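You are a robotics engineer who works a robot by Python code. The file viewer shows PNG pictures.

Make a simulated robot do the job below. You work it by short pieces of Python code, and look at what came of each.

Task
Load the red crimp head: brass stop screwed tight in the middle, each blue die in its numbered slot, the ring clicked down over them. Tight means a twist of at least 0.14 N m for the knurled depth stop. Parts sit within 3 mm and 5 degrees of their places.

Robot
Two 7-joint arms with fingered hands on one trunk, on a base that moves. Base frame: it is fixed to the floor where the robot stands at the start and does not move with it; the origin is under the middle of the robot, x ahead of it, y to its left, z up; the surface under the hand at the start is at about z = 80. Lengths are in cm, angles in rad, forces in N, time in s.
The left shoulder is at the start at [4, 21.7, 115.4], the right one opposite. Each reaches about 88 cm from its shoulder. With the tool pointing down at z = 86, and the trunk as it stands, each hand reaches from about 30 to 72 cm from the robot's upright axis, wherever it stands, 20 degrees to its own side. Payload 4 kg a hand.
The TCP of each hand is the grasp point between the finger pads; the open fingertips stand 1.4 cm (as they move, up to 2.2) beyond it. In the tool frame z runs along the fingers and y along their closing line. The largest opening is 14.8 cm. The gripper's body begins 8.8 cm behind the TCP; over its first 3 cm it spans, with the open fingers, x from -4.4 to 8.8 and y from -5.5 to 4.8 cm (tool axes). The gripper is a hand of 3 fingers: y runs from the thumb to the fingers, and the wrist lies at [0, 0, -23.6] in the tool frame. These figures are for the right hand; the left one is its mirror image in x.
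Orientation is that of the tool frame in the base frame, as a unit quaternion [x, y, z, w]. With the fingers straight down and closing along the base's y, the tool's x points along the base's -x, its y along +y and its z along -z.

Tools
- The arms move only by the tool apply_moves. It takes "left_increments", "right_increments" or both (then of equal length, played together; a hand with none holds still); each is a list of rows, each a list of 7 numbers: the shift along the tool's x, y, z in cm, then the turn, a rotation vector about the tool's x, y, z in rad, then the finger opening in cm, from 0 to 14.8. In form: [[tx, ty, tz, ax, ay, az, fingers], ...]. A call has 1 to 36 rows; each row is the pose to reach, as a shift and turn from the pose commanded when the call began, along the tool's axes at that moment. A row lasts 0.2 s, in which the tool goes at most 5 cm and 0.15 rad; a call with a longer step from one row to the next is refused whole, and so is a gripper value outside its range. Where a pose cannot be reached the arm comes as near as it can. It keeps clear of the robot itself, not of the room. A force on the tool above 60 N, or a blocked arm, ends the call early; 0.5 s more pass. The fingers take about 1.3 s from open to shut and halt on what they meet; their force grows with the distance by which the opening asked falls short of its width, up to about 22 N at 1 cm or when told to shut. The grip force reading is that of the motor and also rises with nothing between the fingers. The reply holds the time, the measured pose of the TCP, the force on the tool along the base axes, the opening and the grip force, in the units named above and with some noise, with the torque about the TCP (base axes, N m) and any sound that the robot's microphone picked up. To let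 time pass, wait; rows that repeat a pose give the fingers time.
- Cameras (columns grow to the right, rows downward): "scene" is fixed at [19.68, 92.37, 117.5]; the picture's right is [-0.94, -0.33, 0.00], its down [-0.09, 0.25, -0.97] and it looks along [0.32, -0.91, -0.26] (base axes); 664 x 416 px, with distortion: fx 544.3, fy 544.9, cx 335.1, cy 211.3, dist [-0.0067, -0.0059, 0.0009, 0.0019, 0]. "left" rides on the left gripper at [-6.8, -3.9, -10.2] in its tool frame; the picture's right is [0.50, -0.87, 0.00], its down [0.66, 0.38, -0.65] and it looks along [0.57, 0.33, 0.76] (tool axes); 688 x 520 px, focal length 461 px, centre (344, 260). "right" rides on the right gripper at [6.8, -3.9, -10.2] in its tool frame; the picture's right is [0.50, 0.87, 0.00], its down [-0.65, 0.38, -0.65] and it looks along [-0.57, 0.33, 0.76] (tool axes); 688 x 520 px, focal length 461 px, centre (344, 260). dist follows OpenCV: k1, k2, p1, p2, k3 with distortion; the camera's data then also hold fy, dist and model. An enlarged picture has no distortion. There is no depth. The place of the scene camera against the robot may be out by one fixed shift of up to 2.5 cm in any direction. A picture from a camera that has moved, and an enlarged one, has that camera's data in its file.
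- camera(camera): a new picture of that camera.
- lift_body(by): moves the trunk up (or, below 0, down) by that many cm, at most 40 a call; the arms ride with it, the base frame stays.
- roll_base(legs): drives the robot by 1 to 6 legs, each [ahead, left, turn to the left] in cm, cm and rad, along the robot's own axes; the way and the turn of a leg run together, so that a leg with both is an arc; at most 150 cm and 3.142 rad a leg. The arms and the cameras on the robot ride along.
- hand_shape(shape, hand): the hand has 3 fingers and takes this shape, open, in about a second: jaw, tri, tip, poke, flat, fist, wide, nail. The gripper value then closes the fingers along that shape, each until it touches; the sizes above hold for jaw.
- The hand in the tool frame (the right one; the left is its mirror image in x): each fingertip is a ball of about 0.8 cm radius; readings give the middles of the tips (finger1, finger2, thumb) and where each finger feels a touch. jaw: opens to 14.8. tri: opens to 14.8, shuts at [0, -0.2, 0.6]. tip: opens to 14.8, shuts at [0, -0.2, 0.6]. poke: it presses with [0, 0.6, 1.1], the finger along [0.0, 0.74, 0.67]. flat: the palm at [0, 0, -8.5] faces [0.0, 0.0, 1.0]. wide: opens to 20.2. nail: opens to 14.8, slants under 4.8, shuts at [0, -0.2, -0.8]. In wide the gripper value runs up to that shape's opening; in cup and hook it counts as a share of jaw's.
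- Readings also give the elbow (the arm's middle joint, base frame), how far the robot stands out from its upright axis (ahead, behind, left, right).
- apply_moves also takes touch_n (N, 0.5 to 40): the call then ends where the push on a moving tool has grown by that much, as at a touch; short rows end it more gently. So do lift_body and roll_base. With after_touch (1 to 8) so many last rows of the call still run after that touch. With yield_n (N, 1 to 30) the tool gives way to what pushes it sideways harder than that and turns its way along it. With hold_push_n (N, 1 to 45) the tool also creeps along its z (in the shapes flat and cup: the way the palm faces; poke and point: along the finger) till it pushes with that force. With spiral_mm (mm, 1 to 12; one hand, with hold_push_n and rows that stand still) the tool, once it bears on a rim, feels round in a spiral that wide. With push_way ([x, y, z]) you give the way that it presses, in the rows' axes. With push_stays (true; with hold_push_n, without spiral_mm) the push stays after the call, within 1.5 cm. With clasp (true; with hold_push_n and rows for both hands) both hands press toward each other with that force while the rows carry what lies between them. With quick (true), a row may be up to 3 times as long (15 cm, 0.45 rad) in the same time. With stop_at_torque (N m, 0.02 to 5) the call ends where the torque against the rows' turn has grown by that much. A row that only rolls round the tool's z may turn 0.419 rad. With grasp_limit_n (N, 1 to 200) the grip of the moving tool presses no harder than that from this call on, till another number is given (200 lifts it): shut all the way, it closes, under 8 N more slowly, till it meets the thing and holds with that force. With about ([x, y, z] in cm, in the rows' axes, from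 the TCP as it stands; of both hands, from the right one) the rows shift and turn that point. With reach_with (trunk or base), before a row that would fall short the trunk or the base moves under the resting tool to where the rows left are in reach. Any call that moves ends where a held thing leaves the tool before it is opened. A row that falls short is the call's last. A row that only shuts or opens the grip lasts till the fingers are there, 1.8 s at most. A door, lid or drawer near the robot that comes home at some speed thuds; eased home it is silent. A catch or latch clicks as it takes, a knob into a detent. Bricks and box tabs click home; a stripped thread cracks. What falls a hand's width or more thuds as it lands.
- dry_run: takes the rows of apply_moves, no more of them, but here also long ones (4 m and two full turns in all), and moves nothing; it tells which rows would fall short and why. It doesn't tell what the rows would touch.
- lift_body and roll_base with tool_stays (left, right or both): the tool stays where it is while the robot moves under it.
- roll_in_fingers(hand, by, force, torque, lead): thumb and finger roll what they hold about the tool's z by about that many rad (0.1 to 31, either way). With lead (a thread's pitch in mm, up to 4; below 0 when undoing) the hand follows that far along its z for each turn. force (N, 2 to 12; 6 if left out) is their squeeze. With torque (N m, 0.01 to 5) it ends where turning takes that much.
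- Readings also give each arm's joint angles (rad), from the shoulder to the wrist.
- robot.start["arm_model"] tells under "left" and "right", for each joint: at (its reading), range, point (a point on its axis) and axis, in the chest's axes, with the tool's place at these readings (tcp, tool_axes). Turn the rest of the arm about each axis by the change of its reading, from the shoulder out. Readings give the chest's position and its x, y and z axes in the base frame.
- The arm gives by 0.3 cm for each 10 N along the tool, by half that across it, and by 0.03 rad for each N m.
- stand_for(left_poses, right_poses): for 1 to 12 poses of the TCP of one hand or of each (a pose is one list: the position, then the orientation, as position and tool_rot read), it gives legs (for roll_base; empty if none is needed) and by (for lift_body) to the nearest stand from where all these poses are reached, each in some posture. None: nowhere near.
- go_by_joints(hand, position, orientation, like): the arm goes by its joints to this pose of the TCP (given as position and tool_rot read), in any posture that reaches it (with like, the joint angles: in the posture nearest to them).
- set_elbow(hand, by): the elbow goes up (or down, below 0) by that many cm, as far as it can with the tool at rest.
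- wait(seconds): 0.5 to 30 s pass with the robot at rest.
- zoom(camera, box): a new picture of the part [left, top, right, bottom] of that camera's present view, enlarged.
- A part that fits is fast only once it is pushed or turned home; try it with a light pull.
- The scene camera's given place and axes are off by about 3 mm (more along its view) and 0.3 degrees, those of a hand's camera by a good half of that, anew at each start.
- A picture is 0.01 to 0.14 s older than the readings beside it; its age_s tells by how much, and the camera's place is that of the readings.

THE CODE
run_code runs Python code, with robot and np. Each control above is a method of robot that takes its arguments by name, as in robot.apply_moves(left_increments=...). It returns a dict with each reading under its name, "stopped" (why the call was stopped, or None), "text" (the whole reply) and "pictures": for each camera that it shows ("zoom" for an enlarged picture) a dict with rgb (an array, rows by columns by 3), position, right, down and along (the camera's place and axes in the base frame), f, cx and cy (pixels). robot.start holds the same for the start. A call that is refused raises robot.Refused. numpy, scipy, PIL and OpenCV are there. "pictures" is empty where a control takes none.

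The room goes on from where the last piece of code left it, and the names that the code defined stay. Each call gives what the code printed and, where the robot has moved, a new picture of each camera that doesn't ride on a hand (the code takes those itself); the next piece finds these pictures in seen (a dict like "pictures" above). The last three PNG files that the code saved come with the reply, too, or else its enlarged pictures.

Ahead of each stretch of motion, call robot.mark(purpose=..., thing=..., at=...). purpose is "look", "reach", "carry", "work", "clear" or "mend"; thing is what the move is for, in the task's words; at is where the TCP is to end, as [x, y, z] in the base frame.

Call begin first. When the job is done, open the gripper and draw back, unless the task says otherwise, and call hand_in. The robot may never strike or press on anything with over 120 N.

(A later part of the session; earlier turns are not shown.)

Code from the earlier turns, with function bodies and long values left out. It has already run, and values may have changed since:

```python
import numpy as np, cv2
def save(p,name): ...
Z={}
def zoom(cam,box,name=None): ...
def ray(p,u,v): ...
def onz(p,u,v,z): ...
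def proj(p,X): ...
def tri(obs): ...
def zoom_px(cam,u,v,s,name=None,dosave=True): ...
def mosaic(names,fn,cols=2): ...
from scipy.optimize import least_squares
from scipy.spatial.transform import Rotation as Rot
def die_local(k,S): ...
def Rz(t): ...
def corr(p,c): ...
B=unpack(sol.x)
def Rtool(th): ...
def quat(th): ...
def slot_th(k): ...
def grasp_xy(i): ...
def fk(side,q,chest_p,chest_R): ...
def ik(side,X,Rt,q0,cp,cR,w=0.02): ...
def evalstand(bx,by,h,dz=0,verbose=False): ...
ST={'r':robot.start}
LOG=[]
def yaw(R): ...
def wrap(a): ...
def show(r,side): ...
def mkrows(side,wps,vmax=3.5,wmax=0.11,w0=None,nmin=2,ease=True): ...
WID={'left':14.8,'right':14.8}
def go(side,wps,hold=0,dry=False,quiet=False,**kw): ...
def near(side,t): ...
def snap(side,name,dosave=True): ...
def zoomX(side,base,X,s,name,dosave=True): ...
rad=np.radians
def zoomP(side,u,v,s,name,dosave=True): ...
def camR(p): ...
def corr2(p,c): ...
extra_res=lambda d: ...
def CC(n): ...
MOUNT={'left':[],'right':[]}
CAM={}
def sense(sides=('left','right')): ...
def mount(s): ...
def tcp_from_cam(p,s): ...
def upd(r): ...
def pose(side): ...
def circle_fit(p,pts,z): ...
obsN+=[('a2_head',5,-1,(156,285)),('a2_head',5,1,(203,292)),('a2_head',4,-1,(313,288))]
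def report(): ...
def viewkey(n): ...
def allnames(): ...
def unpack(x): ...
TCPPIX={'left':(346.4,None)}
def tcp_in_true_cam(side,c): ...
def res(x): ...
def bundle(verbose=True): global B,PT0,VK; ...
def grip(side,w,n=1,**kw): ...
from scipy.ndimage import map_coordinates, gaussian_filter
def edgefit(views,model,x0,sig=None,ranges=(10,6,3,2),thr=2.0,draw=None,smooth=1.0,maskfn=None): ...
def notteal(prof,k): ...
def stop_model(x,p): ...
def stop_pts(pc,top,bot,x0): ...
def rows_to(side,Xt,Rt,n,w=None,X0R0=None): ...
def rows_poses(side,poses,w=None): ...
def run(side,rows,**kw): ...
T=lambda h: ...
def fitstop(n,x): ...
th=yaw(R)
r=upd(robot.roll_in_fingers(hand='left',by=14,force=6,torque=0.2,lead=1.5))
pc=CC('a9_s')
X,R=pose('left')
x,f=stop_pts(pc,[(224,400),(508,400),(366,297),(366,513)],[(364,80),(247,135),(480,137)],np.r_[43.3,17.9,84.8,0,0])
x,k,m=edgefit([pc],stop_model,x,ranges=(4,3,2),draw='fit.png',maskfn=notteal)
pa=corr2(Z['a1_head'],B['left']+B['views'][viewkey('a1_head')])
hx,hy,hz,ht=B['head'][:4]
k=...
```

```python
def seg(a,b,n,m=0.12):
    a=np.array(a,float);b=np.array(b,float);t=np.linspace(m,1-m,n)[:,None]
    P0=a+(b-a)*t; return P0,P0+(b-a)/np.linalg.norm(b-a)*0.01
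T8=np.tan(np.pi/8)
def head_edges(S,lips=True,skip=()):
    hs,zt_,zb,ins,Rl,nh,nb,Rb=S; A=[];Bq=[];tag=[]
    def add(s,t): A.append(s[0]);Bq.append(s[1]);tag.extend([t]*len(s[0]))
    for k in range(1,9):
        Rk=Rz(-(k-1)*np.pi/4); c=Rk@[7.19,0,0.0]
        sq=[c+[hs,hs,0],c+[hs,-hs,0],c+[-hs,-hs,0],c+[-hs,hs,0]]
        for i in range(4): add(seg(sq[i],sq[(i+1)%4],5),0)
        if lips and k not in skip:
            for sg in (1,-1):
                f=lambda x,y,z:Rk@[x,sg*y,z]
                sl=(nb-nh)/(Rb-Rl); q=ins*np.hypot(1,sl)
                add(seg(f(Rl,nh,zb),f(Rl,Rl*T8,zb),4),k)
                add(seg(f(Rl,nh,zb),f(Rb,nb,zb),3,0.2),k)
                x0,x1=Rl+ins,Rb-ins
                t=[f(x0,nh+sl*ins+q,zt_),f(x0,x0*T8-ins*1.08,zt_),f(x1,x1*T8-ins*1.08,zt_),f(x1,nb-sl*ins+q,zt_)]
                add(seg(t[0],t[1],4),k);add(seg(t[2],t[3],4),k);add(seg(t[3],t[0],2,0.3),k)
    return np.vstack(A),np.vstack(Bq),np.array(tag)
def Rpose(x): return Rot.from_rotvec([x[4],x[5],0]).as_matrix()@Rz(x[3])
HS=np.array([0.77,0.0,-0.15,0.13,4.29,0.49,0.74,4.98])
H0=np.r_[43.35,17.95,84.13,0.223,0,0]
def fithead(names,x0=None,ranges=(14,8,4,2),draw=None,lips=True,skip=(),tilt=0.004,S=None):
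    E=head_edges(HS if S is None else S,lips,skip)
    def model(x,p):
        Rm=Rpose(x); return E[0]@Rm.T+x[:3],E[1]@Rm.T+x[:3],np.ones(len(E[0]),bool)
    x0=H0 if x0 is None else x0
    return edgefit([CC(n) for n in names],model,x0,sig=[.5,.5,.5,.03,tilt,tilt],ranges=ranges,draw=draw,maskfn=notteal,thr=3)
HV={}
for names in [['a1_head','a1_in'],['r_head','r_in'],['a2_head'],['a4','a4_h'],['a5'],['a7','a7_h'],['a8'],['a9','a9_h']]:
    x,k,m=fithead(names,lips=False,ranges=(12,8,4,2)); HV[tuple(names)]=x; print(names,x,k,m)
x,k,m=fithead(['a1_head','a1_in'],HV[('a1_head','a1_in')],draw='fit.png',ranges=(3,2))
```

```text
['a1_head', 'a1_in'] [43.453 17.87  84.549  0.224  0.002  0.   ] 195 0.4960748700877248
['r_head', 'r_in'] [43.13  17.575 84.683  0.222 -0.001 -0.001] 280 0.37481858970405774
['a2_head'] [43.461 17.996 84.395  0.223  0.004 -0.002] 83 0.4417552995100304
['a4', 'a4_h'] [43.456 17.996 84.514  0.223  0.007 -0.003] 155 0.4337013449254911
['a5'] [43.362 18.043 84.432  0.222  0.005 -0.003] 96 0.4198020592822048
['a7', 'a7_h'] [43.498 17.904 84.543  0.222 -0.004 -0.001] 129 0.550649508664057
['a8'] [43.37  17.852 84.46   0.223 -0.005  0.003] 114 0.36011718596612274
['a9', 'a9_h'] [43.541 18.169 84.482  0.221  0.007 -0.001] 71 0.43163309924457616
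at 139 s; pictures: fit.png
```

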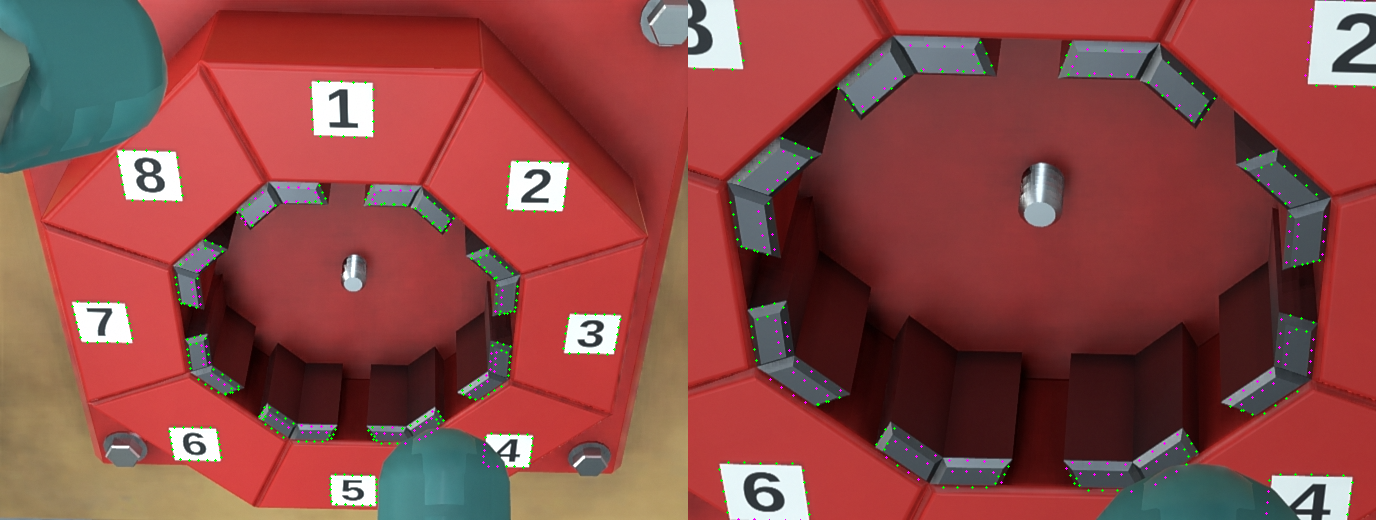

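```python
def head_edges(S,lips=True,skip=()):
    hs,zt_,zb,ins,Rl,nh,nb,Rb,rl=S; A=[];Bq=[];tag=[]
    def add(s,t): A.append(s[0]);Bq.append(s[1]);tag.extend([t]*len(s[0]))
    sl=(nb-nh)/(Rb-Rl); q=ins*np.hypot(1,sl); x0,x1=Rl+ins,Rb-ins
    L=[seg((Rl,nh,zb),(Rl,Rl*T8,zb),4),seg((Rl,nh,zb),(Rb,nb,zb),2,0.3)]
    t=[(x0,nh+sl*ins+q,zt_),(x0,x0*T8-ins*1.08,zt_),(x1,x1*T8-ins*1.08,zt_),(x1,nb-sl*ins+q,zt_)]
    L+=[seg(t[0],t[1],4),seg(t[3],t[0],2,0.3)]
    La=np.vstack([l[0] for l in L]);Lb=np.vstack([l[1] for l in L]); La=np.vstack([La,La*[1,-1,1]]);Lb=np.vstack([Lb,Lb*[1,-1,1]])
    sq=np.array([[hs,hs,0],[hs,-hs,0],[-hs,-hs,0],[-hs,hs,0]]); Q=[seg(sq[i],sq[(i+1)%4],4) for i in range(4)]
    Qa=np.vstack([l[0] for l in Q]);Qb=np.vstack([l[1] for l in Q])
    for k in range(1,9):
        Rk=Rz(-(k-1)*np.pi/4); c=Rk@[rl,0,0.0]
        add((Qa+c,Qb+c),0)
        if lips and k not in skip: add((La@Rk.T,Lb@Rk.T),k)
    return np.vstack(A),np.vstack(Bq),np.array(tag)
HS=np.array([0.775,0.0,-0.22,0.11,4.29,0.49,0.74,4.98,7.26])
def measure(p,A,Bq,rg,thr=3,maskfn=notteal,smooth=1.0):
    im=gaussian_filter(np.asarray(p['rgb']).astype(float),(smooth,smooth,0))
    a=proj(p,A); b=proj(p,Bq); t=b-a; t/=np.linalg.norm(t,axis=1)[:,None]+1e-9; n=np.c_[-t[:,1],t[:,0]]
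    s=np.arange(-rg-1,rg+1.01,0.5); U=a[:,None,:]+s[None,:,None]*n[:,None,:]
    H,W=im.shape[:2]; ok=((U[...,0]>1)&(U[...,0]<W-2)&(U[...,1]>1)&(U[...,1]<H-2)).all(1); prof=0
    for dt in (-2,0,2):
        V=U+dt*t[:,None,:]
        prof=prof+np.stack([map_coordinates(im[...,c],[V[...,1],V[...,0]],order=1,mode='nearest') for c in range(3)],-1)/3
    g=np.linalg.norm(prof[:,4:]-prof[:,:-4],axis=-1)/2; sc=s[2:-2]
    k=np.argmax(g*np.exp(-0.5*(sc/(1.2*rg))**2),1); i=np.arange(len(k))
    ok&=(g[i,k]>thr)&(k>0)&(k<len(sc)-1)
    if maskfn is not None: ok&=maskfn(prof,k+2)
    kk=np.clip(k,1,len(sc)-2); den=g[i,kk-1]-2*g[i,kk]+g[i,kk+1]
    off=sc[kk]+0.5*np.clip(0.5*(g[i,kk-1]-g[i,kk+1])/np.where(np.abs(den)<1e-6,-1e-6,den),-1,1)
    return ok,a+off[:,None]*n,n
groups=[list(k) for k in HV]
for g in groups: HV[tuple(g)]=fithead(g,HV[tuple(g)],lips=False,ranges=(5,3,2))[0]
for rg in (5,3,2):
    E=head_edges(HS); D=[]
    for gi,g in enumerate(groups):
        x=HV[tuple(g)]; Rm=Rpose(x)
        for n in g: D.append((gi,CC(n),)+measure(CC(n),E[0]@Rm.T+x[:3],E[1]@Rm.T+x[:3],rg))
    def f(y):
        S=np.r_[y[:8],7.26]; E0=head_edges(S)[0]; X6=y[8:].reshape(-1,6); out=[]
        for gi,p,ok,q,n in D:
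            x=X6[gi]; out.append(((proj(p,E0[ok]@Rpose(x).T+x[:3])-q[ok])*n[ok]).sum(1))
        out.append(X6[:,4:].ravel()/0.01); out.append([(y[7]-4.98)/0.01])
        return np.concatenate(out)
    s=least_squares(f,np.r_[HS[:8],np.array([HV[tuple(g)] for g in groups]).ravel()],loss='cauchy',x_scale='jac',max_nfev=25)
    HS[:8]=s.x[:8]
    for g,x in zip(groups,s.x[8:].reshape(-1,6)): HV[tuple(g)]=x
    print(HS,np.median(np.abs(s.fun)))
for g in groups: print(g,HV[tuple(g)])
x,k,m=fithead(['a1_in'],HV[('a1_head','a1_in')],draw='fit.png',ranges=(2,))
x,k,m=fithead(['a9','a9_h'],HV[('a9','a9_h')],draw='fit2.png',ranges=(2,))
```

```text
[ 0.76  -0.036 -0.2    0.094  4.279  0.502  0.743  4.98   7.26 ] 0.23958717916359604
[ 0.76  -0.036 -0.191  0.105  4.268  0.491  0.732  4.98   7.26 ] 0.20785126791777597
[ 0.76  -0.037 -0.177  0.115  4.258  0.48   0.721  4.98   7.26 ] 0.18535933647580902
['a1_head', 'a1_in'] [43.265 17.837 84.328  0.224  0.002 -0.   ]
['r_head', 'r_in'] [43.253 17.83  84.306  0.223 -0.     0.001]
['a2_head'] [43.265 17.985 84.292  0.224  0.003 -0.002]
['a4', 'a4_h'] [43.378 17.956 84.356  0.224  0.005 -0.003]
['a5'] [43.293 18.01  84.333  0.223  0.004 -0.004]
['a7', 'a7_h'] [43.533 17.986 84.433  0.223 -0.005 -0.   ]
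['a8'] [43.425 17.896 84.358  0.223 -0.005  0.003]
['a9', 'a9_h'] [43.485 18.23  84.426  0.226  0.    -0.006]
at 139 s; pictures: fit.png, fit2.png
```

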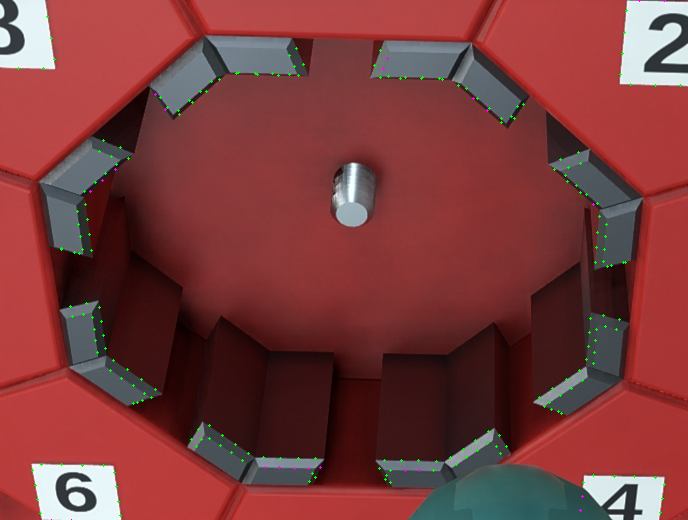

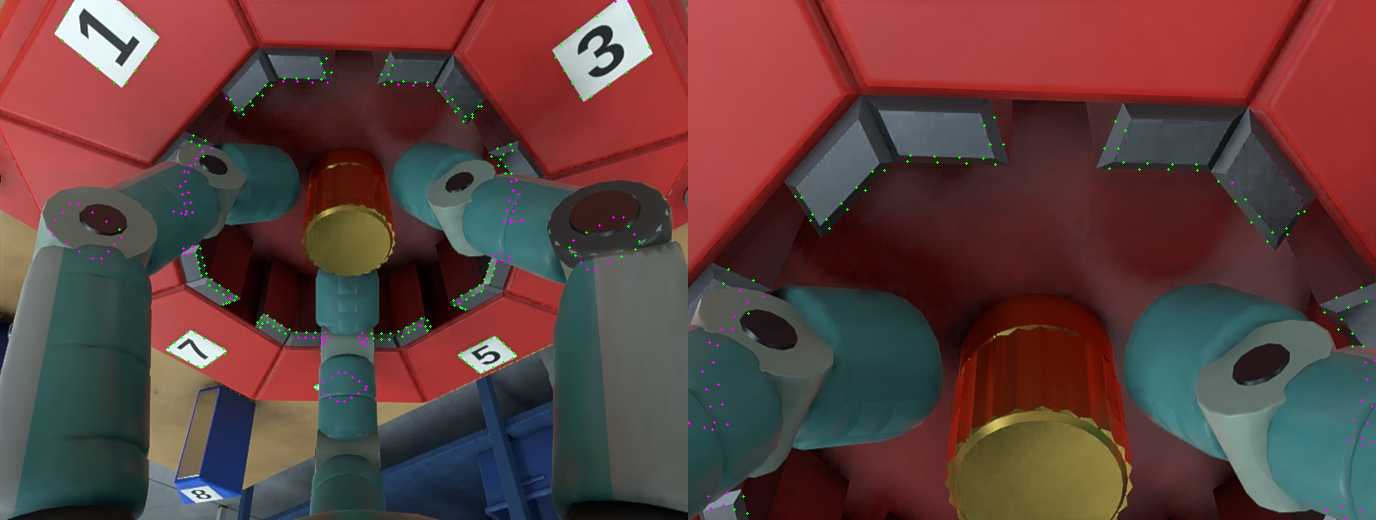

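```python
def headframe_cam(n,x):
    p=CC(n); Rm=Rpose(x); q=dict(p); q['position']=Rm.T@(p['position']-x[:3])
    for k in ['right','down','along']: q[k]=Rm.T@p[k]
    return q
for n,g in [('a5_s',('a5',)),('a7_s',('a7','a7_h')),('a8_s',('a8',)),('a9_s',('a9','a9_h'))]:
    q=headframe_cam(n,HV[g])
    y,k,m=edgefit([q],stop_model,[0,0,{'a5_s':.55,'a7_s':.5}.get(n,.18),0,0],ranges=(8,4,2),maskfn=notteal); 
    top=y[:3]; d=top-q['position']; t=-(q['position'][:2]@d[:2])/(d[:2]@d[:2])
    ax=Rot.from_rotvec([y[3],y[4],0]).as_matrix()[:,2]; bot=top-3.28*ax; d2=bot-q['position']; t2=-(q['position'][:2]@d2[:2])/(d2[:2]@d2[:2])
    print(n,y,k,round(m,2),'top on axis',q['position']+t*d,'bottom on axis',q['position']+t2*d2)
# floor from lip corners
def floorz(q,k,sg,uv):
    Pn=Rz(-(k-1)*np.pi/4)@[4.27,sg*0.485,0]; o,d=ray(q,*uv); t=((Pn-o)[:2]@d[:2])/(d[:2]@d[:2]); Q=o+t*d; return Q[2],np.linalg.norm((Q-Pn)[:2])
for n,k,sg,uv in obsN:
    g=[g for g in HV if n in g][0]; print(n,k,sg,np.round(floorz(headframe_cam(n,HV[g]),k,sg,uv),3))
q=headframe_cam('a8_s',HV[('a8',)])
for k,sg,uv in [(1,-1,(246,461)),(1,1,(166,434)),(8,1,(447,461)),(8,-1,(527,437))]: print('a8',floorz(q,k,sg,uv))
```

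```text
a5_s [ 0.136  0.043  0.702 -0.014  0.033] 51 0.46 top on axis [-0.001  0.005  0.521] bottom on axis [ 0.003 -0.011 -2.621]
a7_s [ 0.034  0.059  0.503 -0.013  0.009] 62 0.19 top on axis [-0.004  0.003  0.591] bottom on axis [-0.005  0.004 -2.753]
a8_s [-0.126 -0.055  0.345  0.016 -0.03 ] 49 0.33 top on axis [-0.     0.001  0.157] bottom on axis [-0.004  0.008 -2.976]
a9_s [ 0.198 -0.152  0.499  0.023  0.038] 54 0.3 top on axis [0.014 0.015 0.189] bottom on axis [-0.006 -0.007 -2.951]
a1_in 5 -1 [-3.147  0.006]
a1_in 5 1 [-3.12  0.01]
a1_in 6 1 [-3.121  0.021]
a1_in 6 -1 [-3.131  0.02 ]
a1_in 4 -1 [-3.095  0.037]
a1_in 4 1 [-3.159  0.008]
r_in 8 -1 [-3.149  0.048]
r_in 8 1 [-3.112  0.024]
r_in 7 -1 [-2.964  0.048]
r_in 7 1 [-3.124  0.034]
r_in 1 1 [-3.099  0.012]
a2_head 5 -1 [-3.132  0.012]
a2_head 5 1 [-3.14   0.015]
a2_head 4 -1 [-3.109  0.02 ]
a8 (np.float64(-2.739768579079911), np.float64(0.9414334791773201))
a8 (np.float64(-3.3844465879883465), np.float64(0.9483563657398806))
a8 (np.float64(-2.8071468057887365), np.float64(0.922746437233537))
a8 (np.float64(-3.3454042980865335), np.float64(0.9765992089201059))
at 139 s; pictures: none, as the robot has not moved
```

```python
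X,R=pose('left'); x=HV[('a9','a9_h')]
d=R.T@np.array([x[0]-X[0],x[1]-X[1],-0.1]); print(d)
r=run('left',[list(d)+[0,0,0,3.19],list(d)+[0,0,0,0]],grasp_limit_n=20)
snap('left','a10',False); zoomP('left',342,215,3.4,'a10_s',False)
r=run('left',[[0,0,0,0,0,0.012*k,0] for k in range(1,31)],stop_at_torque=0.17)
snap('left','a11',False); zoomP('left',342,215,3.4,'a11_s',False)
mosaic(['a10_s','a11_s'],'m.png')
```

```text
[0.115 0.07  0.1  ]
left t 139.8 stopped None p [43.437 18.138 84.217] yaw 89.5 z [-0.003  0.002 -1.   ] F [0.5, -0.4, -0.1] T [-0.03, 0.0, -0.01] w 2.4 g 20.3
   q [1.557, 0.717, -1.808, 2.03, -2.178, 1.621, -0.733] tips [[-1.53, 0.9, 0.42], [1.47, 0.93, 0.43], [0.07, -1.84, 0.52]] elbow [33.51, 43.22, 114.4]
    ["left joints allow a turn about the tool's z of: [2.443, -4.189]", 'left_touch: [[-1.12, 0.65, 0.45], [1.1, 0.64, 0.56], [-0.02, -1.39, 0.51]]', "left joints allow a turn about the tool's z of: [2.443, -4.189]"]
left t 143.7 stopped stopped in row 11 (left hand): the torque grew by the amount asked; the commanded pose is now the measured one p [43.468 18.096 84.203] yaw 83.3 z [ 0.003 -0.001 -1.   ] F [1.0, -0.4, 0.4] T [-0.05, 0.06, 0.19] w 2.4 g 19.5
   q [1.567, 0.717, -1.824, 2.028, -2.169, 1.602, -0.836] tips [[-1.41, 0.86, 0.43], [1.66, 0.81, 0.45], [0.07, -1.84, 0.52]] elbow [33.69, 43.4, 114.63]
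    ["left joints allow a turn about the tool's z of: [2.269, -4.363]", 'stopped in row 11 (left hand): the torque grew by the amount asked; the commanded pose is now the measured one', 'left_touch: [[-1.02, 0.68, 0.45], [1.27, 0.52, 0.41], [0.04, -1.41, 0.48]]', "left joints allow a turn about the tool's z of: [2.269, -4.363]"]
at 144 s; pictures: scene, m.png
```

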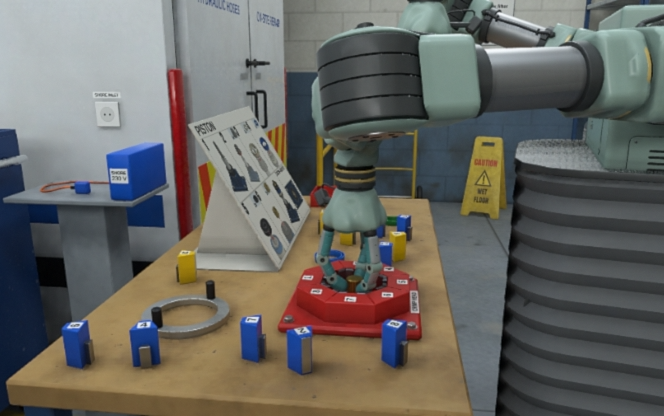

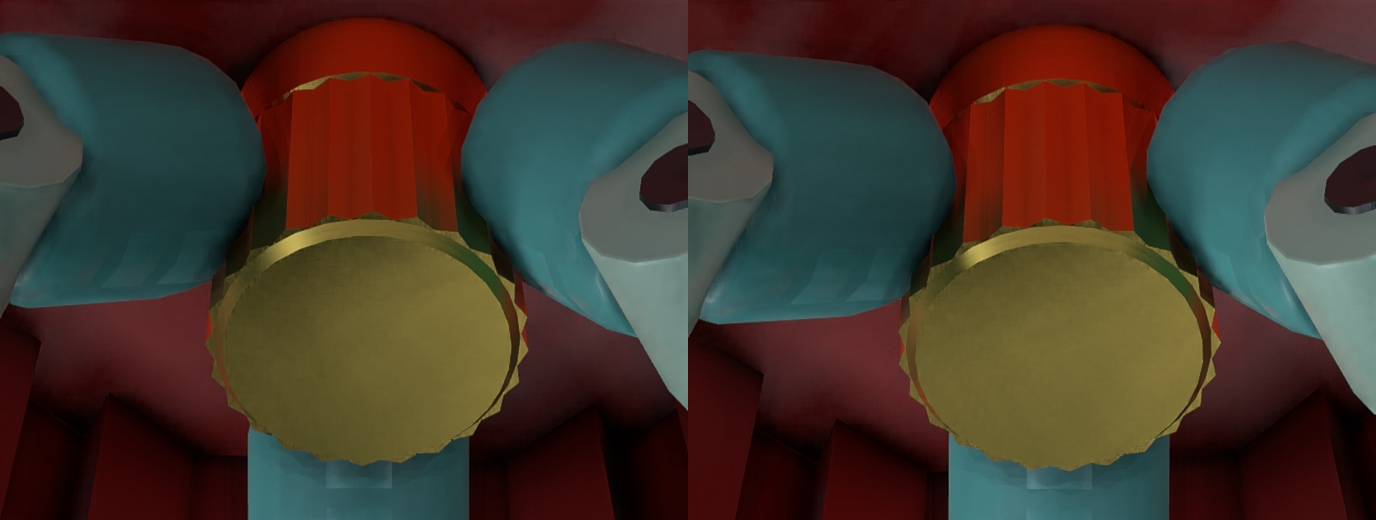

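```python
HOBS=[]  # raw camera, head pose in the camera frame
def add_hobs(n,x):
    p=CC(n); Rc=camR(p); HOBS.append((Z[n],Rc.T@(x[:3]-p['position']),Rc.T@Rpose(x)))
for g,x in HV.items(): add_hobs(g[0],x)
def calib():
    global H0
    def f(y):
        out=[]; c={'left':y[:6],'right':y[6:12]}
        for p,t,Rm in HOBS:
            q=corr2(p,c[p['side']]); Rc=camR(q)
            out+=list((q['position']+Rc@t-y[12:15])/(0.07+0.0015*np.linalg.norm(t)))+list(Rot.from_matrix(Rc@Rm@Rz(y[15]).T).as_rotvec()/0.002)
        for s in c:
            out+=list(c[s][:3]/0.2)+list(c[s][3:]/0.004)
            if s in TCPPIX:
                t=tcp_in_true_cam(s,c[s]); out+=[(344+461.1*t[0]/t[2]-TCPPIX[s][0])/1.5]
        return np.array(out)
    s=least_squares(f,np.r_[B['left'],B['right'],H0[:4]])
    B['left'],B['right']=s.x[:6],s.x[6:12]; H0=np.r_[s.x[12:16],0,0]
    print('left',B['left'],'right',B['right'],'head',H0,'rms',np.sqrt(np.mean(s.fun**2)))
    for p,t,Rm in HOBS:
        q=corr2(p,B[p['side']]); print('   ',p['side'],q['position']+camR(q)@t-H0[:3],Rot.from_matrix(camR(q)@Rm@Rz(H0[3]).T).as_rotvec())
    for s_ in ['left','right']: print(s_,tcp_in_true_cam(s_,B[s_]),len(MOUNT[s_]))
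calib()
DS=B['S'].copy()
def die_model(S,foot=True):
    W,w,D,H,fo,fi,fd,fh=S
    V={k:die_local(k,S) for k in [a+b+c for a in 'BFOI' for b in 'LR' for c in 'tb']}
    sl=np.arctan2((W-w)/2,D); fs=np.arctan2((fo-fi)/2,fd)
    N=dict(top=[0,0,1],bot=[0,0,-1],B=[-1,0,0],F=[1,0,0],L=[np.sin(sl),np.cos(sl),0],R=[np.sin(sl),-np.cos(sl),0],fL=[np.sin(fs),np.cos(fs),0],fR=[np.sin(fs),-np.cos(fs),0])
    ed=[('BLt','BRt','top','B',8),('FLt','FRt','top','F',4),('BLt','FLt','top','L',6),('BRt','FRt','top','R',6),
        ('BLb','FLb','bot','L',6),('BRb','FRb','bot','R',6),('FLb','FRb','bot','F',4),('BLb','ILb','bot','B',3),('BRb','IRb','bot','B',3),
        ('BLt','BLb','B','L',10),('BRt','BRb','B','R',10),('FLt','FLb','F','L',10),('FRt','FRb','F','R',10)]
    if foot: ed+=[('OLb','ORb','bot','B',4),('OLt','OLb','B','fL',6),('ORt','ORb','B','fR',6),('OLt','ORt','top','B',3)]
    A=[];Bq=[];N1=[];N2=[];ft=[]
    for a,b,n1,n2,n in ed:
        s=seg(V[a],V[b],n); A.append(s[0]);Bq.append(s[1]);N1+= [N[n1]]*n;N2+=[N[n2]]*n; ft+=[a[0]=='O']*n
    return np.vstack(A),np.vstack(Bq),np.array(N1,float),np.array(N2,float),np.array(ft)
def die_fn(S):
    A,Bq,N1,N2,ft=die_model(S)
    def model(x,p):
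        Rm=Rpose(x); c=Rm.T@(p['position']-x[:3]); v=c-A; v/=np.linalg.norm(v,axis=1)[:,None]
        d1=(v*N1).sum(1); d2=(v*N2).sum(1)
        sil=((d1>0.03)&(d2<-0.0))|((d2>0.03)&(d1<-0.0))
        vis=(sil|((d1>0.15)&(d2>0.15)))&(~ft|(c[0]<-0.7))
        return A@Rm.T+x[:3],Bq@Rm.T+x[:3],vis
    return model
DIE={i:np.r_[B['dies'][i-1][:2]+(H0[:2]-B['head'][:2]),B['zt']+0.05,B['dies'][i-1][2],0,0] for i in range(1,9)}
print(DIE)
```

```text
left [-0.059 -0.105  0.016  0.002  0.002  0.004] right [ 0.18   0.12  -0.004 -0.     0.     0.   ] head [43.405 17.947 84.344  0.223  0.     0.   ] rms 0.6139692416208442
    left [-0.101 -0.197  0.002] [-0.     0.004  0.001]
    right [ 0.007 -0.098 -0.04 ] [ 0.001 -0.     0.   ]
    left [-0.041  0.012 -0.04 ] [-0.001  0.     0.001]
    left [ 0.066 -0.046 -0.018] [ 0.001 -0.    -0.   ]
    left [-0.011  0.022 -0.042] [-0.    -0.001 -0.001]
    left [0.02  0.012 0.062] [-0.    -0.    -0.001]
    left [-0.086 -0.02  -0.016] [-0.001  0.001 -0.001]
    left [0.098 0.174 0.052] [ 0.001 -0.001  0.002]
left [ 0.051 -0.654 12.875] 15
right [-0.041 -0.703 12.931] 15
{1: array([43.789,  1.629, 79.846,  3.303,  0.   ,  0.   ]), 2: array([44.706, 36.573, 79.846,  2.334,  0.   ,  0.   ]), 3: array([ 48.585, -18.526,  79.846,   0.362,   0.   ,   0.   ]), 4: array([62.688, 43.137, 79.846, -0.993,  0.   ,  0.   ]), 5: array([ 42.626, -17.567,  79.846,  -0.142,   0.   ,   0.   ]), 6: array([70.286, 45.046, 79.846,  0.39 ,  0.   ,  0.   ]), 7: array([50.314, 36.324, 79.846,  0.297,  0.   ,  0.   ]), 8: array([32.985, 31.884, 79.846, -0.202,  0.   ,  0.   ])}
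at 144 s; pictures: none, as the robot has not moved
```

```python
def die_grasp(i,var,depth=0.85,x=None):
    x=DIE[i] if x is None else x
    return np.array([x[0]+1.1*np.cos(x[3]),x[1]+1.1*np.sin(x[3]),x[2]+DS[3]-depth+0.6]),x[3]+rad(var)
def pose(side):
    Xc,Rc=tcp_from_cam(CAM[side],side); r=ST['r']
    Xr=np.array(r[side+'_position'],float); Rr=Rot.from_quat(r[side+'_tool_rot'])
    return (Xc+Xr)/2,Rot.concatenate([Rot.from_matrix(Rc),Rr]).mean().as_matrix()
def fitdie(names,x0,ranges=(30,16,8,4,2),sig=(.5,.5,.1,.1,.003,.003),draw='fit.png'):
    return edgefit([CC(n) for n in names],die_fn(DS),x0,sig=sig,ranges=ranges,draw=draw,maskfn=notteal,thr=2)
robot.mark(purpose='clear',thing='brass stop',at=[43.45,18.1,87.5])
X,R=pose('left'); th=yaw(R)
run('left',[[0,0,0,0,0,0,3.1]])
G,T=die_grasp(8,240); print(G,np.degrees(T))
robot.mark(purpose='reach',thing='blue die 8',at=[float(a) for a in G])
go('left',[(X+[0,0,3.5],th,3.1),([41.5,21,90],th+rad(35),3.6),([G[0],G[1],88.6],T,4.2)],wmax=0.135,vmax=2.5)
snap('left','b1'); zoomX('left','b1',G+[0,0,-2],2.8,'b1_z',False)
x,k,m=fitdie(['b1_z'],DIE[8]); print(x,k,m)
```

```text
left t 144.7 stopped None p [43.294 18.126 84.253] yaw 83.0 z [ 0.001 -0.    -1.   ] F [0.4, -0.8, 0.3] T [0.03, 0.01, -0.01] w 2.84 g 0.1
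   q [1.567, 0.717, -1.826, 2.032, -2.171, 1.602, -0.838] tips [[-1.75, 1.15, 0.46], [1.81, 0.98, 0.56], [0.0, -2.11, 0.52]] elbow [33.62, 43.29, 114.72]
    ["left joints allow a turn about the tool's z of: [2.269, -4.363]", 'left_mean force: [0.27, -0.26, -0.49]', "left joints allow a turn about the tool's z of: [2.269, -4.363]"]
[34.063 31.663 84.63 ] 228.42708564059356
left t 151.6 stopped None p [34.117 31.565 88.488] yaw -131.7 z [-0.001 -0.003 -1.   ] F [0.3, 0.9, 0.5] T [0.02, 0.01, 0.0] w 4.2 g 0.1
   q [1.347, 1.23, -1.429, 2.349, -2.29, 1.909, 1.342] tips [[-2.44, 1.39, 0.55], [2.49, 1.43, 0.56], [0.04, -2.78, 0.61]] elbow [18.79, 55.33, 112.59]
    ["left joints allow a turn about the tool's z of: [4.538, -1.745]", "left joints allow a turn about the tool's z of: [4.538, -1.745]"]
[33.016 31.976 79.839 -0.199 -0.001 -0.003] 71 0.2686730223905877
at 152 s; pictures: scene, b1.png, fit.png
```

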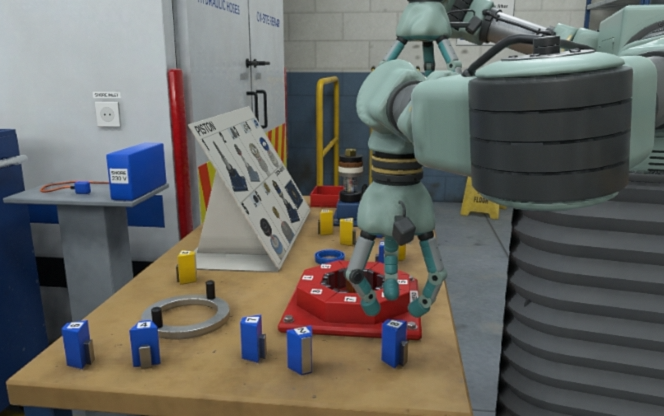

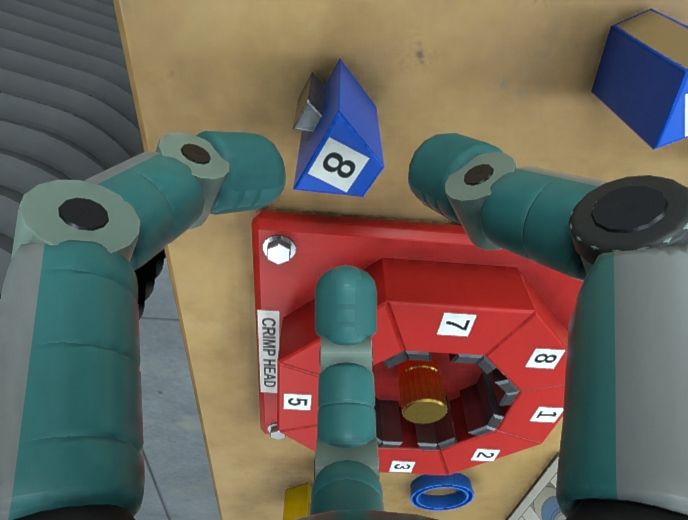

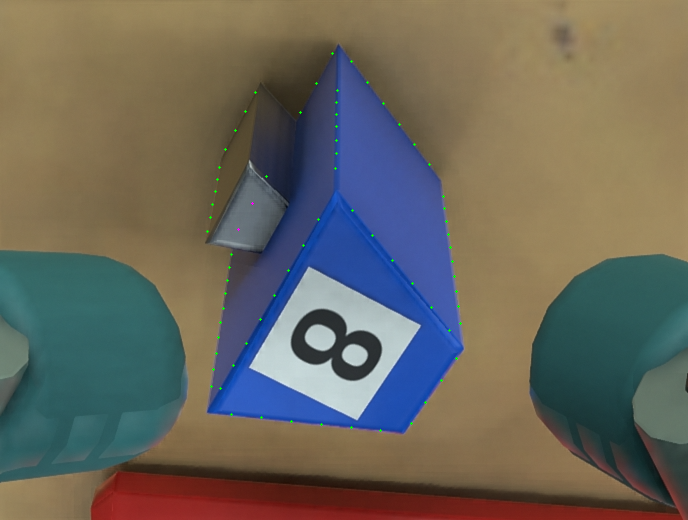

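```python
DIE[8]=x; pc=CC('b1_z')
lab=np.array([Rpose(x).T@(onz(pc,u,v,x[2]+DS[3]+0.01)-x[:3]) for u,v in [(309,267),(420,324),(359,419),(249,368)]]); print(lab)
def pose(side): return tcp_from_cam(CAM[side],side)
G,T=die_grasp(8,240)
go('left',[(G,near('left',T),3.3)],vmax=1.3)
r=run('left',[[0,0,0,0,0,0,0]]*3,grasp_limit_n=12)
snap('left','b2',False); zoomP('left',345,190,2.6,'b2_z',False)
x,k,m=fitdie(['b2_z'],DIE[8],sig=(.5,.5,.2,.1,.03,.03)); print(x,k,m)
def inhand(side,x):
    X,R=pose(side); return R.T@(x[:3]-X),R.T@Rpose(x)
t,Rd=inhand('left',x); print(t,t+Rd@[1.1,0,DS[3]])
```

```text
[[ 0.187  0.694  5.044]
 [ 1.678  0.703  5.04 ]
 [ 1.705 -0.797  5.04 ]
 [ 0.18  -0.824  5.044]]
left t 153.0 stopped None p [34.135 31.705 84.754] yaw -131.3 z [ 0.001  0.004 -1.   ] F [-0.5, 0.0, 0.9] T [0.0, -0.02, -0.03] w 3.38 g 0.1
   q [1.25, 1.22, -1.463, 2.328, -2.363, 1.822, 1.386] tips [[-2.12, 1.19, 0.62], [2.08, 1.2, 0.63], [0.03, -2.52, 0.55]] elbow [18.79, 54.9, 111.15]
    ["left joints allow a turn about the tool's z of: [4.712, -2.094]", "left joints allow a turn about the tool's z of: [4.712, -2.094]"]
left t 155.1 stopped None p [33.942 31.692 84.731] yaw -131.2 z [-0.001  0.002 -1.   ] F [-1.1, 0.2, -0.6] T [0.0, 0.02, 0.0] w 1.71 g 8.4
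   q [1.246, 1.222, -1.463, 2.33, -2.365, 1.822, 1.388] tips [[-1.44, 0.82, 0.61], [1.44, 0.9, 0.6], [-0.05, -1.74, 0.62]] elbow [18.73, 54.84, 111.29]
    ["left joints allow a turn about the tool's z of: [4.712, -2.094]", 'left_mean force: [-0.07, -0.22, 0.22]', 'left_touch: [[-0.98, 0.45, 0.65], [1.05, 0.52, 0.6], [0.12, -1.13, 0.57]]', "left joints allow a turn about the tool's z of: [4.712, -2.094]"]
[32.893 31.929 79.941 -0.196  0.01   0.   ] 51 0.490064447727878
[-0.937  0.517  4.792] [ 0.043  0.002 -0.241]
at 155 s; pictures: scene, fit.png
```

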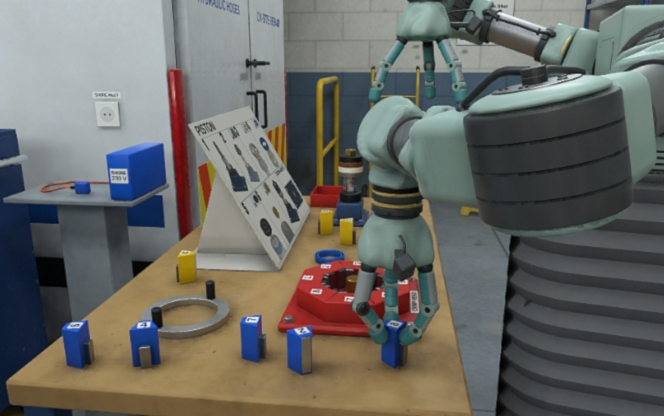

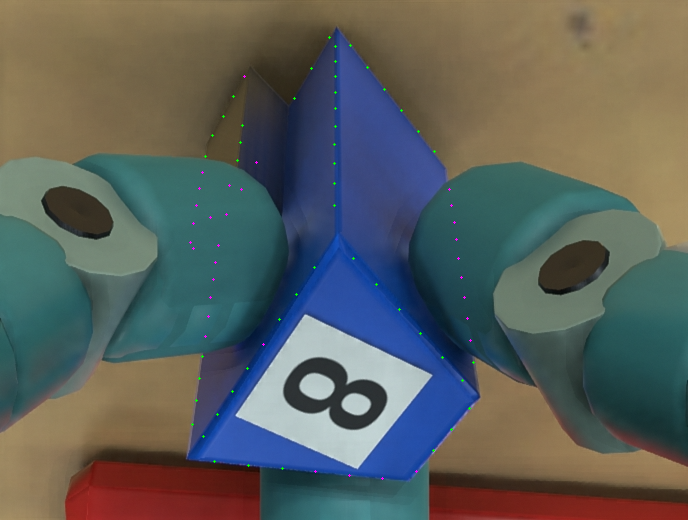

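```python
def die_model2(S):
    A,Bq,N1,N2,ft=die_model(S[:8]); lz,la,hs=S[8:11]
    sq=np.array([[la+hs,hs,lz],[la+hs,-hs,lz],[la-hs,-hs,lz],[la-hs,hs,lz]]); Q=[seg(sq[i],sq[(i+1)%4],6) for i in range(4)]
    up=np.tile([0,0,1.0],(24,1))
    return np.vstack([A]+[q[0] for q in Q]),np.vstack([Bq]+[q[1] for q in Q]),np.vstack([N1,up]),np.vstack([N2,up]),np.r_[ft,np.zeros(24,bool)]
def die_fn(S):
    A,Bq,N1,N2,ft=die_model2(S)
    def model(x,p):
        Rm=Rpose(x); c=Rm.T@(p['position']-x[:3]); v=c-A; v/=np.linalg.norm(v,axis=1)[:,None]
        d1=(v*N1).sum(1); d2=(v*N2).sum(1)
        sil=((d1>0.03)&(d2<-0.0))|((d2>0.03)&(d1<-0.0))
        vis=(sil|((d1>0.15)&(d2>0.15)&(np.abs(N1-N2).sum(1)<1e-6)))&(~ft|(c[0]<-0.7))
        crease=(d1>0.15)&(d2>0.15)&(N1[:,2]==0)&(N2[:,2]==0)&(N1[:,0]==-1)&~ft
        return A@Rm.T+x[:3],Bq@Rm.T+x[:3],vis|crease
    return model
DS=np.r_[B['S'],5.10,0.905,0.76]
dv=[('b1_z',8),('b2_z',8),('l8',8),('s8',8),('r1',1),('a1_d1',1),('r3',3),('r7',7),('s7',7),('s4',4),('s2',2),('a7_d2',2),('s6',6)]
DV={}
for n,i in dv:
    x0=DIE[i].copy(); x0[4:]=0
    if Z[n]['side']!='left' : x0[:2]=B['dies'][i-1][:2]; x0[2]=B['zt']
    x,k,m=fitdie([n],x0,ranges=(20,12,6,3),draw=None,sig=(.3,.3,.3,.05,.003,.003)); DV[n]=x; print(n,x,k,round(m,2))
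for rg in (4,3):
    D=[]; fn=die_fn(DS)
    for n,i in dv:
        p=CC(n); A,Bq,vis=fn(DV[n],p); ok,q,nn=measure(p,A,Bq,rg,thr=2); D.append((p,ok&vis,q,nn))
    def f(y):
        S=np.r_[y[:10],0.76]; A=die_model2(S)[0]; X6=y[10:].reshape(-1,6); out=[]
        for x,(p,ok,q,nn) in zip(X6,D): out.append(((proj(p,A[ok]@Rpose(x).T+x[:3])-q[ok])*nn[ok]).sum(1))
        out.append(X6[:,4:].ravel()/0.002); out.append((y[:10]-DS[:10])/0.05); out.append((X6[:,2]-79.83)/0.1)
        return np.concatenate(out)
    s=least_squares(f,np.r_[DS[:10],np.array([DV[n] for n,_ in dv]).ravel()],loss='cauchy',x_scale='jac',max_nfev=25)
    DS[:10]=s.x[:10]
    for (n,_),x in zip(dv,s.x[10:].reshape(-1,6)): DV[n]=x
    print(DS,np.median(np.abs(s.fun)))
for n,_ in dv: print(n,DV[n])
```

```text
b1_z [33.016 31.972 79.826 -0.197  0.002 -0.003] 57 0.24
b2_z [32.882 31.955 79.975 -0.213  0.     0.008] 33 0.44
l8 [32.73  31.783 79.727 -0.203 -0.007 -0.002] 44 0.17
s8 [32.835 31.913 79.849 -0.197  0.001 -0.001] 79 0.26
r1 [43.885  1.615 79.601  3.301 -0.007 -0.001] 64 0.44
a1_d1 [43.604  1.412 79.857  3.295  0.006 -0.002] 70 0.3
r3 [ 48.629 -18.572  79.682   0.359   0.004   0.002] 83 0.45
r7 [50.375 36.333 79.785  0.303 -0.004  0.002] 82 0.37
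s7 [50.147 36.38  79.85   0.294  0.004 -0.   ] 81 0.22
s4 [62.445 43.225 79.885 -0.989  0.001  0.001] 77 0.32
s2 [44.452 36.762 79.944  2.328  0.001  0.002] 52 0.24
a7_d2 [44.681 36.361 80.101  2.319 -0.    -0.001] 59 0.75
s6 [70.14  45.029 79.824  0.398  0.003  0.   ] 79 0.33
[3.281 1.398 2.282 5.052 1.287 0.781 0.71  2.855 5.132 0.889 0.76 ] 0.2553403399258649
[3.281 1.402 2.282 5.053 1.287 0.781 0.709 2.855 5.133 0.89  0.76 ] 0.2538937419231845
b1_z [33.018 31.978 79.837 -0.198 -0.    -0.002]
b2_z [32.886 31.939 79.924 -0.214  0.     0.008]
l8 [32.754 31.772 79.801 -0.204 -0.005 -0.002]
s8 [32.862 31.813 79.779 -0.194 -0.    -0.001]
r1 [43.805  1.59  79.789  3.299 -0.001 -0.001]
a1_d1 [43.607  1.417 79.858  3.297  0.002  0.   ]
r3 [ 48.597 -18.554  79.753   0.359   0.      0.001]
r7 [50.369 36.322 79.788  0.301 -0.     0.001]
s7 [50.175 36.33  79.809  0.295 -0.    -0.001]
s4 [62.502 43.158 79.824 -0.99   0.    -0.   ]
s2 [44.537 36.586 79.82   2.331 -0.001  0.   ]
a7_d2 [44.655 36.233 80.13   2.323 -0.     0.001]
s6 [70.244 44.946 79.748  0.4    0.001 -0.003]
at 155 s; pictures: none, as the robot has not moved
```

```python
def slot_pose(k,hp,R_=4.13,h=0.0):
    """die pose (origin, R) seated h above the floor in slot k, for head pose hp"""
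    Rm=Rpose(hp)@Rz(-(k-1)*np.pi/4)
    return hp[:3]+Rm@[R_,0,-3.13+h],Rm@Rz(np.pi)
def x_from(o,Rm):
    z=Rm[:,2]; ax=np.cross([0,0,1],z); s=np.linalg.norm(ax); rv=ax/s*np.arcsin(s) if s>1e-9 else np.zeros(3)
    R2=Rot.from_rotvec(rv).as_matrix().T@Rm
    return np.r_[o,np.arctan2(R2[1,0],R2[0,0]),rv[0],rv[1]]
HELD={}
def fitheld(side,name,ranges=(30,20,12,8,4,2),draw='fit.png'):
    snap(side,name,False); zoomP(side,345,190,2.6,name+'_z',False)
    X,R=pose(side); t,Rd=HELD[side]; x0=x_from(X+R@t,R@Rd)
    best=None
    for dz in (0,-0.25,-0.5):
        y=x0.copy(); y[2]+=dz
        x,k,m=fitdie([name+'_z'],y,ranges=ranges,sig=(.4,.4,.4,.1,.06,.06),draw=None)
        if best is None or k/(m+0.3)>best[1]/(best[2]+0.3): best=(x,k,m)
    x,k,m=fitdie([name+'_z'],best[0],ranges=(3,2),sig=(.4,.4,.4,.1,.06,.06),draw=draw)
    HELD[side]=inhand(side,x); t,Rd=HELD[side]
    print('held',x,'tilt deg',np.degrees(x[4:]),k,round(m,2),'top centre in tool',t+Rd@[1.1,0,DS[3]]); return x
HELD['left']=inhand('left',DV['b2_z'])
o,Rm=slot_pose(8,H0)
robot.mark(purpose='carry',thing='blue die 8',at=[float(a) for a in o+Rm@[1.1,0,4.8]])
run('left',[[0,0,-0.3,0,0,0,0],[0,0,-0.8,0,0,0,0],[0,0,-1.4,0,0,0,0]])
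x=fitheld('left','b3')
```

```text
left t 156.3 stopped None p [34.171 31.738 86.188] yaw -131.3 z [ 0.     0.005 -1.   ] F [0.5, -0.5, -2.3] T [0.01, 0.01, 0.0] w 1.76 g 12.2
   q [1.304, 1.223, -1.48, 2.337, -2.335, 1.84, 1.384] tips [[-1.44, 0.82, 0.61], [1.44, 0.9, 0.6], [-0.09, -1.64, 0.52]] elbow [18.68, 54.87, 112.05]
    ["left joints allow a turn about the tool's z of: [4.538, -2.094]", 'left_touch: [[-0.93, 0.57, 0.58], [0.99, 0.56, 0.64], [0.11, -1.11, 0.62]]', "left joints allow a turn about the tool's z of: [4.538, -2.094]"]
held [33.159 32.083 81.522 -0.192  0.018 -0.022] tilt deg [ 1.021 -1.283] 40 0.45 top centre in tool [-0.065 -0.005 -0.405]
at 156 s; pictures: scene, fit.png
```

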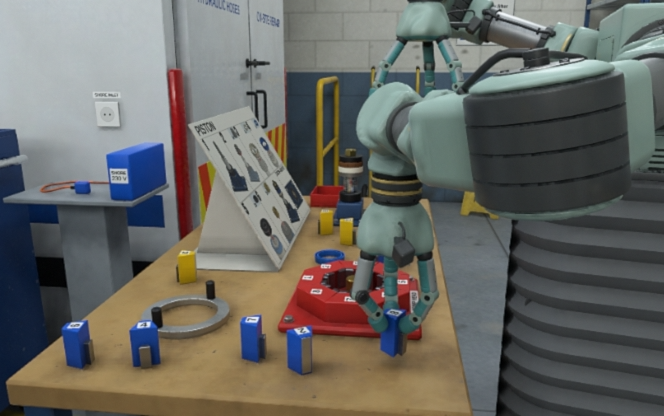

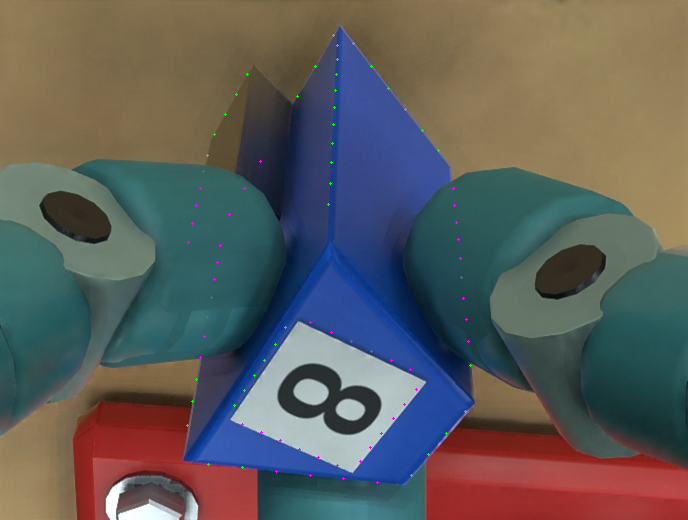

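```python
def notteal(prof,k):
    i=np.arange(len(k)); ok=np.ones(len(k),bool)
    for d in (-6,6):
        c=prof[i,np.clip(k+d,0,prof.shape[1]-1)]
        ok&=~((c[:,1]>c[:,0]*1.4+2)&(c[:,2]<c[:,1]*1.25)&(c[:,2]>c[:,1]*0.8))
    return ok
x=fitheld('left','b3')
def tool_for(side,o,Rm):
    t,Rd=HELD[side]; R=Rm@Rd.T; return o-R@t,R
Xh,Rh=tool_for('left',*slot_pose(8,H0,4.15,3.9)); print(Xh,np.degrees(yaw(Rh)))
X,R=pose('left'); th=yaw(R); th1=th+wrap(yaw(Rh)-th)
go('left',[([X[0]+0.5,X[1]-0.4,89.3],th+(th1-th)*0.15,0),(np.r_[X[:2]*0.55+Xh[:2]*0.45,91.2],th+(th1-th)*0.55,0),(Xh,th1,0)],wmax=0.135,vmax=2.5)
x=fitheld('left','b4'); save(Z['b4'],'b4.png')
zoomP('left',345,170,1.5,'b4_h',False)
hp,k,m=fithead(['b4','b4_h'],H0,ranges=(10,6,3,2),draw='fit2.png'); print(hp,k,m)
def rel(k,hp,x):
    Rm=Rpose(hp)@Rz(-(k-1)*np.pi/4); o=Rm.T@(x[:3]-hp[:3]); y=x_from(o,Rm.T@Rpose(x)@Rz(np.pi))
    print('die in slot frame: R %.3f lat %.3f h %.3f yaw %.2f tilt'%(o[0],o[1],o[2]+3.13,np.degrees(y[3])),np.degrees(y[4:])); return y
rel(8,hp,x);
```

```text
held [33.162 32.047 81.426 -0.19   0.035 -0.012] tilt deg [ 2.02  -0.677] 58 0.45 top centre in tool [ 0.058  0.048 -0.293]
[45.099 20.517 89.872] 117.26046078323502
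left t 160.4 stopped None p [45.16  20.511 89.985] yaw 117.4 z [ 0.001 -0.004 -1.   ] F [-0.4, -0.3, -2.2] T [0.0, 0.01, -0.02] w 1.76 g 11.8
   q [1.599, 0.782, -1.676, 1.995, -2.149, 1.784, -0.435] tips [[-1.44, 0.82, 0.61], [1.44, 0.9, 0.6], [-0.09, -1.64, 0.52]] elbow [32.1, 45.38, 116.12]
    ["left joints allow a turn about the tool's z of: [2.618, -4.014]", 'left_touch: [[-0.9, 0.57, 0.59], [1.02, 0.69, 0.57], [0.12, -1.13, 0.62]]', "left joints allow a turn about the tool's z of: [2.618, -4.014]"]
held [45.824 21.332 85.243 -2.132 -0.024 -0.028] tilt deg [-1.354 -1.589] 58 0.53 top centre in tool [ 0.05   0.034 -0.314]
[43.436 18.019 84.451  0.221  0.001 -0.   ] 337 0.1796076010043542
die in slot frame: R 4.077 lat -0.245 h 3.920 yaw 0.22 tilt [-2.071  0.326]
at 160 s; pictures: scene, fit.png, b4.png, fit2.png
```

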